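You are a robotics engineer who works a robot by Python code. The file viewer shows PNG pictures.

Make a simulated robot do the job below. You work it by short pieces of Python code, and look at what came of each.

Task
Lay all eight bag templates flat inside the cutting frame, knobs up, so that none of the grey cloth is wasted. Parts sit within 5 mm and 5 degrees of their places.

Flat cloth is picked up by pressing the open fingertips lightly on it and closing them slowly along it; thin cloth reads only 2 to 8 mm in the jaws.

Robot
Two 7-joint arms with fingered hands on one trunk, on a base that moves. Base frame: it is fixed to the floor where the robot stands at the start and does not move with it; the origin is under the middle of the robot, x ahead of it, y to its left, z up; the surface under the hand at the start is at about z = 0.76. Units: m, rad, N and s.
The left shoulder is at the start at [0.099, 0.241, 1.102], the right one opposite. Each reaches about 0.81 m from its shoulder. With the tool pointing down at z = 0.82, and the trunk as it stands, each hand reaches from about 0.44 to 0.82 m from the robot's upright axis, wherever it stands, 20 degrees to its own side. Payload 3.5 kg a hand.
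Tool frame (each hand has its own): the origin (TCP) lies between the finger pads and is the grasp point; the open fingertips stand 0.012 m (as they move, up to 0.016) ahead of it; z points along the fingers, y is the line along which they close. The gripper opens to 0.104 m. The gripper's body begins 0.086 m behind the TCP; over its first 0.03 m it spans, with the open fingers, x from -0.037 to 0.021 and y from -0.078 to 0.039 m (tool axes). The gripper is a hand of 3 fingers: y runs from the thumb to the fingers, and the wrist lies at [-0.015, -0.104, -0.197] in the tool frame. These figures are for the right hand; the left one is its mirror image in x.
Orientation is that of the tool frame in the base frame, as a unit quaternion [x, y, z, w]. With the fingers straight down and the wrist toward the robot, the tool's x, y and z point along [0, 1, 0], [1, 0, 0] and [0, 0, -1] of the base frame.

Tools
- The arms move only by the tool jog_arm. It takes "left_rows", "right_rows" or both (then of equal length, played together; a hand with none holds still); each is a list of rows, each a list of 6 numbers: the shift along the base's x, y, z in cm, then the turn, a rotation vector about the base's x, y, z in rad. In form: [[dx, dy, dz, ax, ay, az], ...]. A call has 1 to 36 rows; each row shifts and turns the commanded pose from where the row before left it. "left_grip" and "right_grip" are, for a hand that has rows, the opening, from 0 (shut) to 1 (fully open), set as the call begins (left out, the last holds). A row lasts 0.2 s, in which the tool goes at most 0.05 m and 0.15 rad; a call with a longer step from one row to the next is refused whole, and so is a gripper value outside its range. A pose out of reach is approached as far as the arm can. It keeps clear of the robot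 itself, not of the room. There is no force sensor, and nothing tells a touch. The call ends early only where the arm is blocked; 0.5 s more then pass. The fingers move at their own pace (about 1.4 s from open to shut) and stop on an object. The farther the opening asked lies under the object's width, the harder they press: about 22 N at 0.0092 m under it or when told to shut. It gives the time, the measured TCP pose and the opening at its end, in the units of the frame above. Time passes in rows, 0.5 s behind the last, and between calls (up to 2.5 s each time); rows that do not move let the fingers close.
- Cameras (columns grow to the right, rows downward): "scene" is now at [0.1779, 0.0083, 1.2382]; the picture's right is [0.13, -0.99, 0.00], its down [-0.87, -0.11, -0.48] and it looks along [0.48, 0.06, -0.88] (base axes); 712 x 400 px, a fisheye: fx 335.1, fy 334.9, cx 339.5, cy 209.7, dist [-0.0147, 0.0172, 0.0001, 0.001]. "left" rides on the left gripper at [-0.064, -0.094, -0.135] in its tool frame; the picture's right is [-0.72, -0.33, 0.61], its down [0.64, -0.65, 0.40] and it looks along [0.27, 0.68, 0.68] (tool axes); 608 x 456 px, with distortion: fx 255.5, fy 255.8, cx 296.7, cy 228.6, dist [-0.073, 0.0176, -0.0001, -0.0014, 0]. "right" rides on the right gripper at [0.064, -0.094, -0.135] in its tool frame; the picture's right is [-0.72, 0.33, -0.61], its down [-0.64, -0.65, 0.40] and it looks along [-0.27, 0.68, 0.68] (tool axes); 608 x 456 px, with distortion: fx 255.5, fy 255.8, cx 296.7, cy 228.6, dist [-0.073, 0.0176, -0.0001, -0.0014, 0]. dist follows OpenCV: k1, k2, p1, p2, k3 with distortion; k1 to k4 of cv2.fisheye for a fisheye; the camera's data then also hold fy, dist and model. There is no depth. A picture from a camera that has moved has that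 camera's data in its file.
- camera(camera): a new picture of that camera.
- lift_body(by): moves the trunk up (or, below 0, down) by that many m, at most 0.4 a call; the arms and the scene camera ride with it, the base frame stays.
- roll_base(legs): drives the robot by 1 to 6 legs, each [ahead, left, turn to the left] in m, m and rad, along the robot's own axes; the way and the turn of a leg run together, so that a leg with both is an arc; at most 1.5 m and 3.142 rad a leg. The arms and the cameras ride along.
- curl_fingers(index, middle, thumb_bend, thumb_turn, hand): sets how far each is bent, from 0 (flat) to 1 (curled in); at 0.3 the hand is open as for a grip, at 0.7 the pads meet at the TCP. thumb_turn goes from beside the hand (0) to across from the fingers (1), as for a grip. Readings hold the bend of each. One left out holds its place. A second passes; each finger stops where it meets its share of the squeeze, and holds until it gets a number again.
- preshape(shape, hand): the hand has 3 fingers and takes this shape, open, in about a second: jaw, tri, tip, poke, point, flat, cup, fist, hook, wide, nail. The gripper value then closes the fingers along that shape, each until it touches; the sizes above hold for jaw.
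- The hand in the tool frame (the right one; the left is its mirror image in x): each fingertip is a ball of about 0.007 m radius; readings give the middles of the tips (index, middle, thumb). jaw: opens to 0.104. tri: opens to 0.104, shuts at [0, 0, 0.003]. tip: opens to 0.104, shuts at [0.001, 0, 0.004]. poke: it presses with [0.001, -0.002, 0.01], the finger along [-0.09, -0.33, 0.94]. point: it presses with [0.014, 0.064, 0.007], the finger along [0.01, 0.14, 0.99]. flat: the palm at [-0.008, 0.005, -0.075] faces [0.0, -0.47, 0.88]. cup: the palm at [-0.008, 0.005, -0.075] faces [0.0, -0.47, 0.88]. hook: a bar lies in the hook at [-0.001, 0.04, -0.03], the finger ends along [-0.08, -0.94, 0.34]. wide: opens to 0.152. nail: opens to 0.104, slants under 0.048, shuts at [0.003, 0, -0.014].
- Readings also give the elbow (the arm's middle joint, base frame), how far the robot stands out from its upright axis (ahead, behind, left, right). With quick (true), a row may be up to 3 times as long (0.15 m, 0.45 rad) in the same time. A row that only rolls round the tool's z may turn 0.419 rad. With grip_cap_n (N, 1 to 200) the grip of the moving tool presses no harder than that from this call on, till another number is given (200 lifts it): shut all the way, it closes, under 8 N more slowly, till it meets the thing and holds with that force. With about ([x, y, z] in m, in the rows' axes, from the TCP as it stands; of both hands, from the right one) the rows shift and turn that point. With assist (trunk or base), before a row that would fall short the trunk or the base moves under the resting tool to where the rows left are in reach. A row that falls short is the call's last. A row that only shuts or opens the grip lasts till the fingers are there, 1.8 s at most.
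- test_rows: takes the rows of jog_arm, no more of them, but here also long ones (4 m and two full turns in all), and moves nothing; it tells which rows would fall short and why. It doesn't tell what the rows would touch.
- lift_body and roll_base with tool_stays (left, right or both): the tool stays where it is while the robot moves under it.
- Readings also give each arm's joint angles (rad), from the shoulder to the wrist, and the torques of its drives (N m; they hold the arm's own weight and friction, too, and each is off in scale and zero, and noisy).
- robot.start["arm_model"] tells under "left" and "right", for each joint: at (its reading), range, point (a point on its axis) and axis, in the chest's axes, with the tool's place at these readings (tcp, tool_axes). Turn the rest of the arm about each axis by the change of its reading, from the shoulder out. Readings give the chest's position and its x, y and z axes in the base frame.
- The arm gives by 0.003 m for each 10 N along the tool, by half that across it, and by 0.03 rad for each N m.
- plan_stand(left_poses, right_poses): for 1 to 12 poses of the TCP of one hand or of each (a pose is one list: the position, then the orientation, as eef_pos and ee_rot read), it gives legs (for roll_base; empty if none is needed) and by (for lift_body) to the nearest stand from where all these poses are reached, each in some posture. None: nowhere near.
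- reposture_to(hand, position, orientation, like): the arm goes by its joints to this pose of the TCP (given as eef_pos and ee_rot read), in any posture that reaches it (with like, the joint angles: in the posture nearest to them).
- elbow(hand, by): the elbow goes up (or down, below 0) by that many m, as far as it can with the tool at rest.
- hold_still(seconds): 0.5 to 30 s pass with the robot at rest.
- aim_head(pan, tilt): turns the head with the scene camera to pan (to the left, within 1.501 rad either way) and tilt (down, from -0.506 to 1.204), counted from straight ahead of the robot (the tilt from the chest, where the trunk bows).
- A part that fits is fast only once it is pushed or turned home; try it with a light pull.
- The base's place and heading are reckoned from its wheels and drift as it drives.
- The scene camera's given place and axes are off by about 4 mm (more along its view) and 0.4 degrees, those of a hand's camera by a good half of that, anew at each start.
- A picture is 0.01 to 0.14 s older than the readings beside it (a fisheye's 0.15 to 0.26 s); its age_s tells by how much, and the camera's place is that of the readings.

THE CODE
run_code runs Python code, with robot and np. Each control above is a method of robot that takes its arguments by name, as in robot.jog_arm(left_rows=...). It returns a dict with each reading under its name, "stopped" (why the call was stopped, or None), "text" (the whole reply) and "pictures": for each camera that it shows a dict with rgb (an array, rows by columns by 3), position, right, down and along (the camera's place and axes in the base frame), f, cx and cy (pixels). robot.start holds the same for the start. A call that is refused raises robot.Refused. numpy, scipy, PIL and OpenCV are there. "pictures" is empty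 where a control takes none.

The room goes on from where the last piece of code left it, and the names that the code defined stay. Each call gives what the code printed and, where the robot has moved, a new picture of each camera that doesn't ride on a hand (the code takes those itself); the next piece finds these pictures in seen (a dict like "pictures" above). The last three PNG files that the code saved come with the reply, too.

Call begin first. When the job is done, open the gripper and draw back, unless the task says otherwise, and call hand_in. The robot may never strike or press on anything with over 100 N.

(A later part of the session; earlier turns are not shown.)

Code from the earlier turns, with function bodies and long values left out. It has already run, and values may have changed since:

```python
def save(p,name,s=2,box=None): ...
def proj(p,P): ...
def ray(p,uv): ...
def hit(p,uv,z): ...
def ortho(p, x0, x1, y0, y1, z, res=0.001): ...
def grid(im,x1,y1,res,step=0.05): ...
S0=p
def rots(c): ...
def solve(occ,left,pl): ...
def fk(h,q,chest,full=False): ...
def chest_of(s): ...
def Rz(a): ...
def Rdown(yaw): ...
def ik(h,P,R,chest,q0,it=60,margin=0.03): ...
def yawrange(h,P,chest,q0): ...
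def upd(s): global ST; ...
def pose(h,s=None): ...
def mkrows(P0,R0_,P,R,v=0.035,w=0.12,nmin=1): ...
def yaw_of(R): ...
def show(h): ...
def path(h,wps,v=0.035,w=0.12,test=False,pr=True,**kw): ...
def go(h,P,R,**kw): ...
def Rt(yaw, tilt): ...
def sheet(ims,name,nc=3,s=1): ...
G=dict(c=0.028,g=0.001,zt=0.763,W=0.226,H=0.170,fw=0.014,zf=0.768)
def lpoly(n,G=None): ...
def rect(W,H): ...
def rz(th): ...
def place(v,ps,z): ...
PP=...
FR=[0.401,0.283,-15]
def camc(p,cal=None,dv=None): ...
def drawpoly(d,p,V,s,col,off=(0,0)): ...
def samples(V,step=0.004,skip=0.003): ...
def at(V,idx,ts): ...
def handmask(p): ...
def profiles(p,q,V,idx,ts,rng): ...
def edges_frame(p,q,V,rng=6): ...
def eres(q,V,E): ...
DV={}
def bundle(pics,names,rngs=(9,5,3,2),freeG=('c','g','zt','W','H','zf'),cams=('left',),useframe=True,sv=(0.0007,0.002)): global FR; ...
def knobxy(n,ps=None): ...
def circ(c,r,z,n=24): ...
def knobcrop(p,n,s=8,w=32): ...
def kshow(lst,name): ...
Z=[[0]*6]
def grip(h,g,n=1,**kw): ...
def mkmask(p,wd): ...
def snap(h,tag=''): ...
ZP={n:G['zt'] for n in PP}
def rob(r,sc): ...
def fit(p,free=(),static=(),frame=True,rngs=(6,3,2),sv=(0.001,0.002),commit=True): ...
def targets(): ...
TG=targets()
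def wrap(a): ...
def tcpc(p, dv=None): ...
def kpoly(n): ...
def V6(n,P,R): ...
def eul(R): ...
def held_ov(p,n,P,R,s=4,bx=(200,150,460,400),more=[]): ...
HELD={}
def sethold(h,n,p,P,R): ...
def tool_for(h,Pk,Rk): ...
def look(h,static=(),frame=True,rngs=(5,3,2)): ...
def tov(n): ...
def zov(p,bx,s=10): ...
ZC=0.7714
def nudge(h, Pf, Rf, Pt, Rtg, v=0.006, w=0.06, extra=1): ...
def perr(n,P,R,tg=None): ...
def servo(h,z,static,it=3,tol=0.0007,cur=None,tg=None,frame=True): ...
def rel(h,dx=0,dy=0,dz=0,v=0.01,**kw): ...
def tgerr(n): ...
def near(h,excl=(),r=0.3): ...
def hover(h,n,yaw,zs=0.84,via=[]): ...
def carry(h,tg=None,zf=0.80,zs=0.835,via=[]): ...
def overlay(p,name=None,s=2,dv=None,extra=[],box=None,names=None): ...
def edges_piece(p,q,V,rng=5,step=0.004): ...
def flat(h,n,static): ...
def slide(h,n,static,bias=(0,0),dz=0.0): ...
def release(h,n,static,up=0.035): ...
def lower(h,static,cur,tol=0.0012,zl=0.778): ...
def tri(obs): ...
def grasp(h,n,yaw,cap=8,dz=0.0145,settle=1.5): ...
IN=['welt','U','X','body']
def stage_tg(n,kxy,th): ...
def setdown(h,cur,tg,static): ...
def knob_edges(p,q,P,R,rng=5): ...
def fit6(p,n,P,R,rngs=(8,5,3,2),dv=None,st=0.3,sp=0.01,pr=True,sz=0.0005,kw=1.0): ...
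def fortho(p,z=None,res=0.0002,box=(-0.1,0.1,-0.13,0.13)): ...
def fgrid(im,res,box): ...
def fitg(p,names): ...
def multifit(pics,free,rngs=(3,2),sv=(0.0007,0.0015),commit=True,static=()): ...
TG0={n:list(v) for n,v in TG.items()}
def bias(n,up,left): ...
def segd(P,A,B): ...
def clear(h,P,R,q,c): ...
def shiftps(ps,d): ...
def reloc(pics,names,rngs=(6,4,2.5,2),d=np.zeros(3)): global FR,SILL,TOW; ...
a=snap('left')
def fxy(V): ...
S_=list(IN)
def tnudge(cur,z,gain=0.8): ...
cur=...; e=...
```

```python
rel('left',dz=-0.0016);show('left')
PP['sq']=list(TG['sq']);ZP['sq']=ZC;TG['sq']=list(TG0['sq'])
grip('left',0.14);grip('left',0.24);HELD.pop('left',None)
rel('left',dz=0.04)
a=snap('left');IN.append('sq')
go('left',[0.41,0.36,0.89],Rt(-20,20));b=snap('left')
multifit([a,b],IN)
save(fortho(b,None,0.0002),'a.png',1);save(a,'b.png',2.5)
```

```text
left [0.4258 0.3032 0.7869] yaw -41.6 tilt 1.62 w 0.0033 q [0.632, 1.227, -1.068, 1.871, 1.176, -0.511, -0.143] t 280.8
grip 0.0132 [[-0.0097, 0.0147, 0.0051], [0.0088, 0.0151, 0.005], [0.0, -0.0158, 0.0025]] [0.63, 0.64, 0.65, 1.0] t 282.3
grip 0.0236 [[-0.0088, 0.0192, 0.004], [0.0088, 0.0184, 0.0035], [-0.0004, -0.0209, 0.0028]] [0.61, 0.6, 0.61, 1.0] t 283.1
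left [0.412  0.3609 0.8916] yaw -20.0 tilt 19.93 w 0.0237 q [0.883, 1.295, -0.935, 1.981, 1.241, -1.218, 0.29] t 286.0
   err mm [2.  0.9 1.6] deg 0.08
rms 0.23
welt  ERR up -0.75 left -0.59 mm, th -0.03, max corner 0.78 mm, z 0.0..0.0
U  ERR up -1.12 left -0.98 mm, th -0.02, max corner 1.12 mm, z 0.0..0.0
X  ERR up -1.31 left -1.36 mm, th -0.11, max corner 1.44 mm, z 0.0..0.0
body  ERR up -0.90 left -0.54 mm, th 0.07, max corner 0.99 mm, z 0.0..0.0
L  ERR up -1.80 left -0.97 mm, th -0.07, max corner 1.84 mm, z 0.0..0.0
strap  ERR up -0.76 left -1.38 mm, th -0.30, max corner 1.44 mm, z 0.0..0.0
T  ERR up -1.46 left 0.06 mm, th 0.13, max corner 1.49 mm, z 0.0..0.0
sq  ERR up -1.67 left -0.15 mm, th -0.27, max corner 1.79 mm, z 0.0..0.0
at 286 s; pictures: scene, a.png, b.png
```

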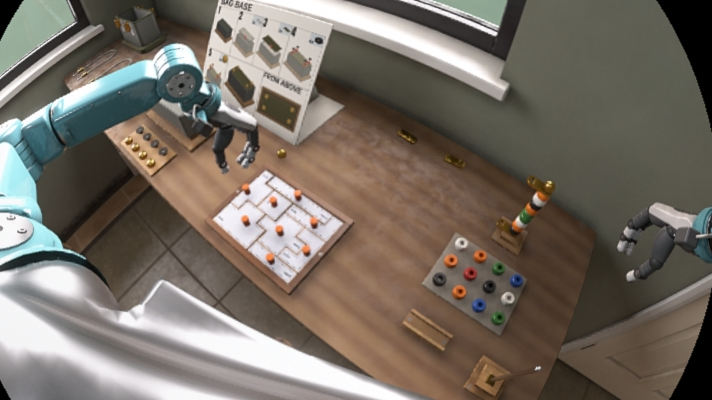

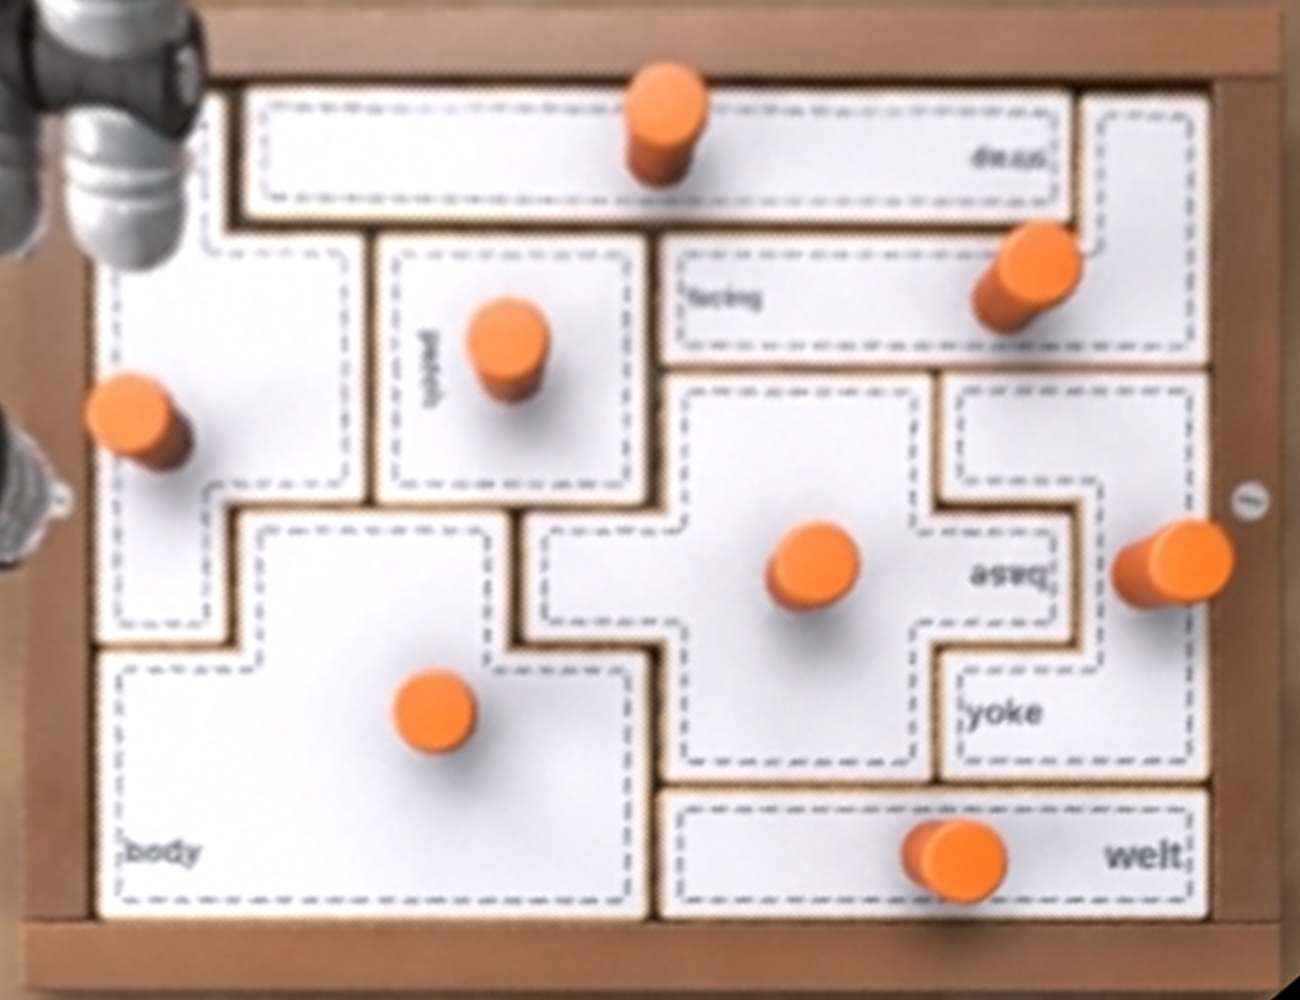

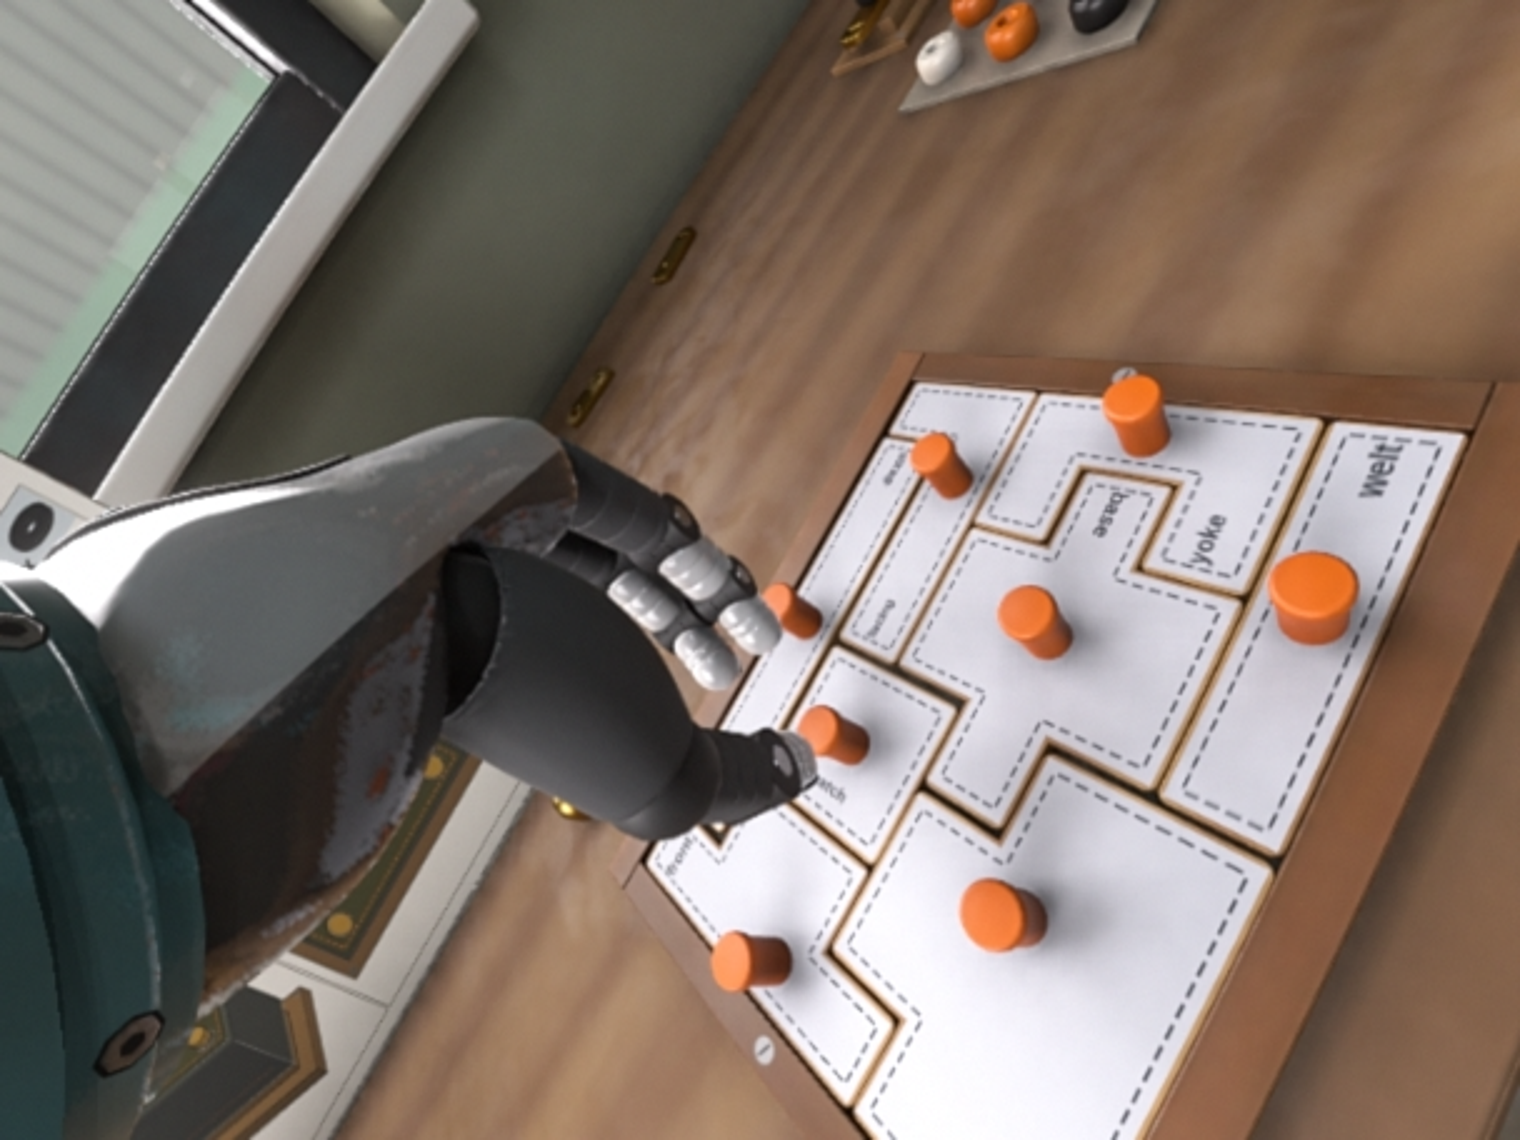

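```python
go('left',[0.46,0.40,0.86],Rt(15,5));c1=snap('left');multifit([c1],IN,commit=False)
save(c1,'a.png',2.5)
go('left',[0.40,0.45,1.04],Rt(-5,15));grip('left',1.0);grip('right',1.0)
upd(robot.aim_head(pan=0.126,tilt=1.0));upd(robot.hold_still(seconds=3))
x1=snap('scene')
sheet([ortho(q,0.15,0.85,-0.45,0.70,0.764,0.001) for q in (S0,x1)],'b.png',1)
show('left');show('right')
```

```text
left [0.4606 0.3986 0.8604] yaw 14.7 tilt 5.32 w 0.0237 q [0.723, 1.302, -0.92, 1.967, 0.761, -1.054, 1.044] t 287.6
   err mm [ 0.6 -1.4  0.4] deg 0.42
rms 0.24
welt  ERR up -267344273.58 left -96029625.37 mm, th -174.21, max corner 267344304.38 mm, z 0.0..0.0
U  ERR up 586603027.13 left -16577547.10 mm, th -175.47, max corner 586603111.46 mm, z 0.0..0.0
X  ERR up -1.69 left -2.65 mm, th -0.06, max corner 2.69 mm, z 0.0..0.0
body  ERR up -1.49 left -0.78 mm, th -0.09, max corner 1.55 mm, z 0.0..0.0
L  ERR up -1.95 left -2.01 mm, th -0.04, max corner 2.05 mm, z 0.0..0.0
strap  ERR up -0.73 left -1.80 mm, th -0.34, max corner 1.87 mm, z 0.0..0.0
T  ERR up -1.73 left -0.14 mm, th 0.22, max corner 1.78 mm, z 0.0..0.0
sq  ERR up -1.90 left -0.47 mm, th -0.12, max corner 1.95 mm, z 0.0..0.0
left [0.4004 0.4495 1.0407] yaw -4.7 tilt 15.04 w 0.0237 q [0.956, 1.602, -0.656, 1.965, 1.55, -1.353, 0.297] t 289.4
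   err mm [ 0.4 -0.5  0.7] deg 0.42
grip 0.0966 [[-0.0096, 0.0578, 0.0028], [0.0091, 0.06, 0.0044], [-0.0004, -0.0584, 0.0015]] [0.3, 0.3, 0.35, 0.97] t 294.5
grip 0.097 [[0.0086, 0.059, 0.0027], [-0.0084, 0.0587, 0.0035], [-0.0001, -0.0591, -0.0001]] [0.3, 0.3, 0.35, 0.97] t 299.9
left [0.4006 0.4497 1.0407] yaw -4.7 tilt 15.04 w 0.0966 q [0.956, 1.602, -0.656, 1.963, 1.55, -1.351, 0.295] t 304.6
right [ 0.4227 -0.3182  1.0023] yaw 0.4 tilt 10.06 w 0.097 q [0.935, 1.276, -0.667, 2.255, 1.157, -1.51, 0.838] t 304.6
at 305 s; pictures: scene, a.png, b.png
```

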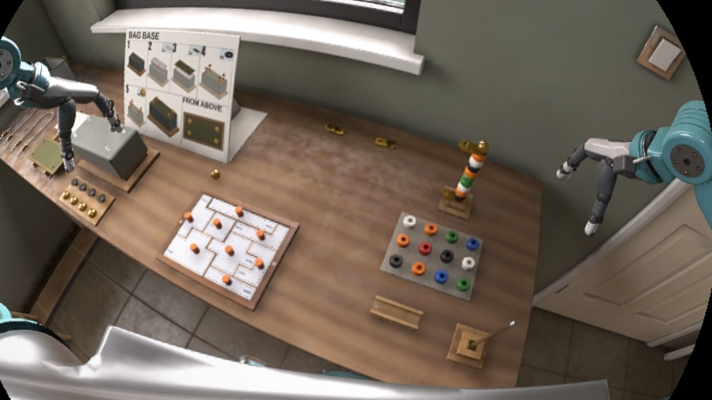

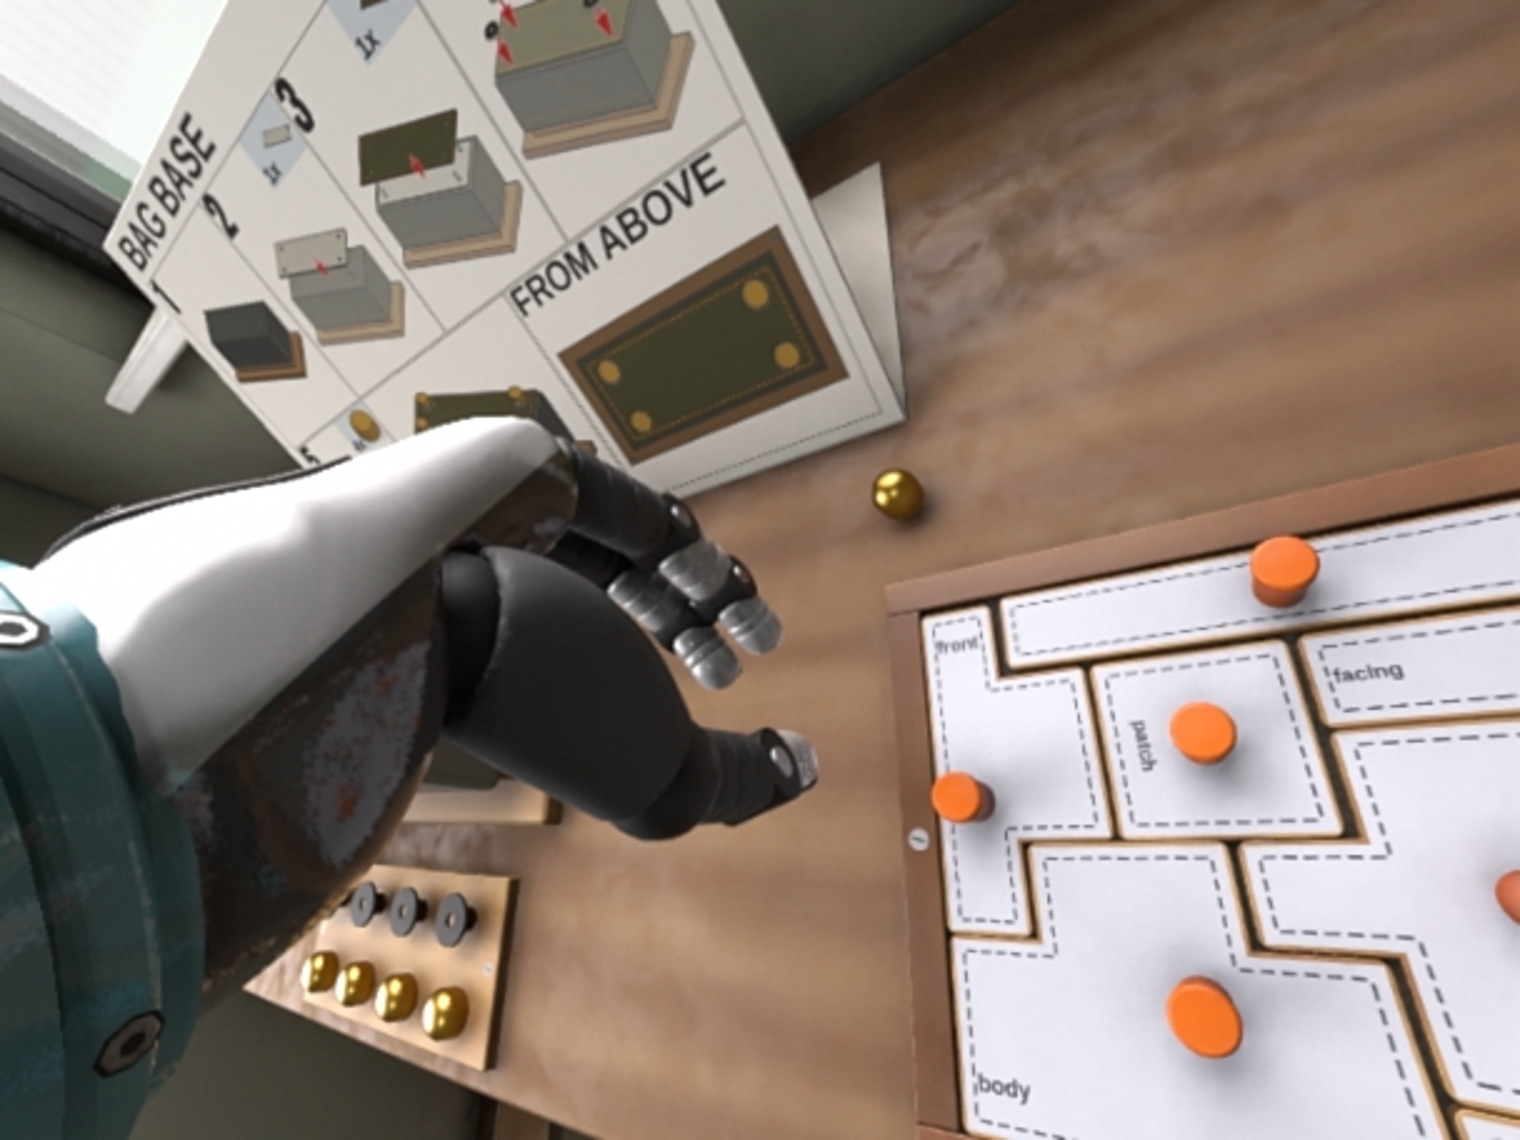

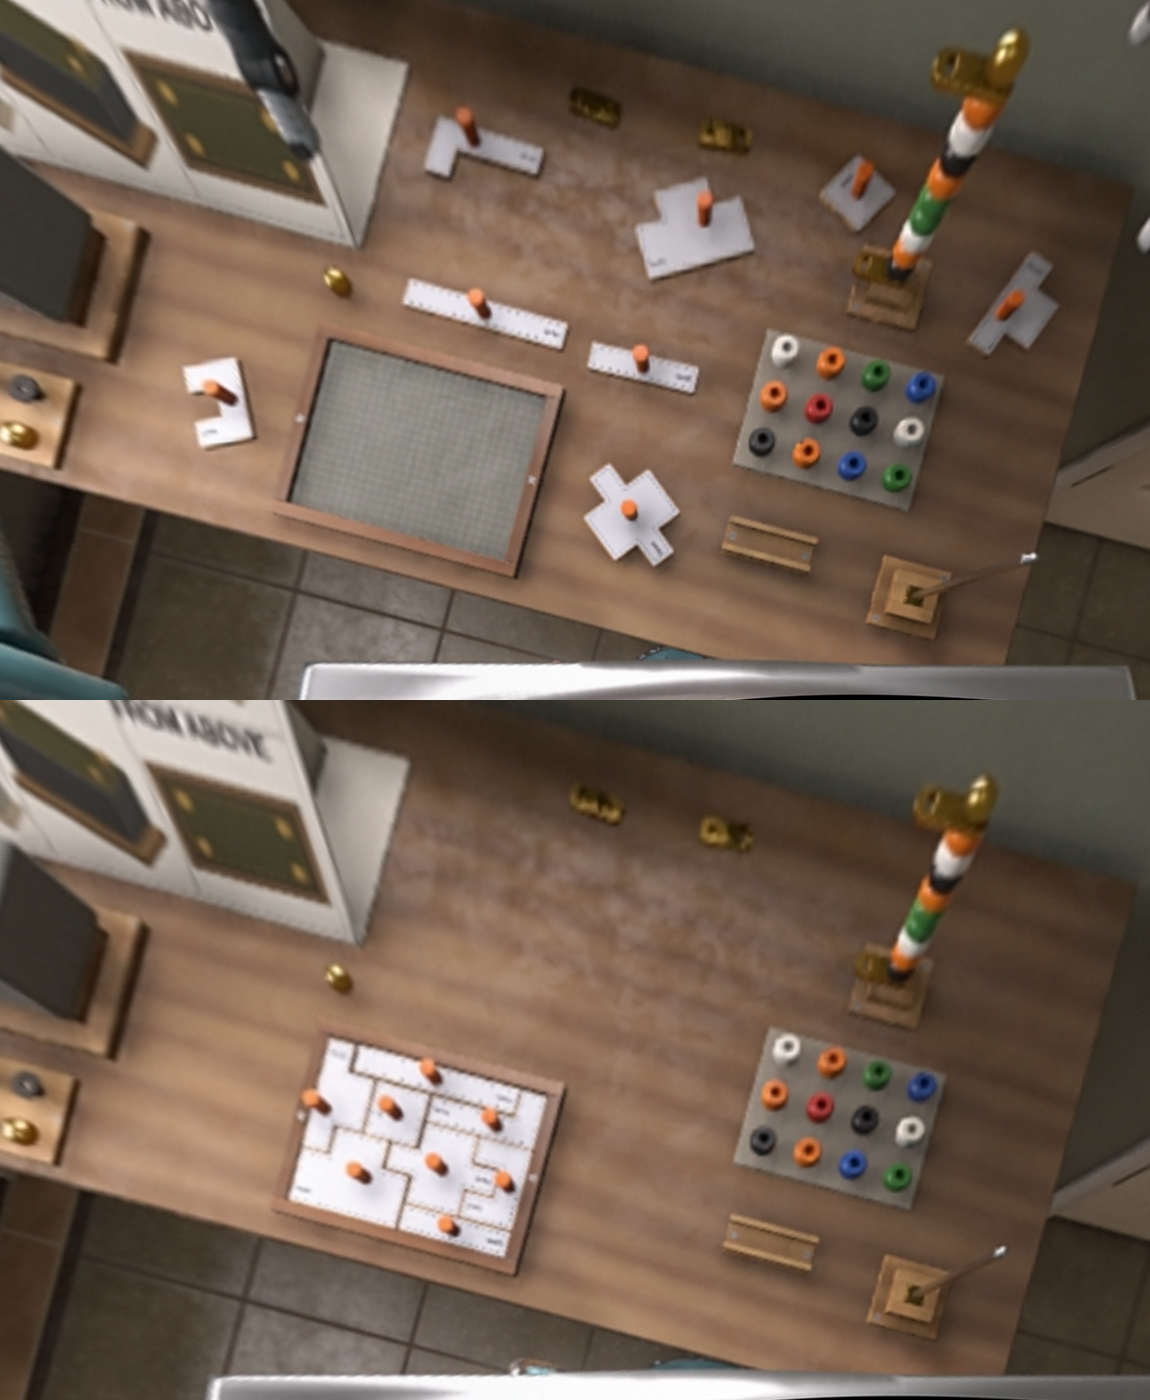

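Request:
hand_in()

```text
Handed in.
```

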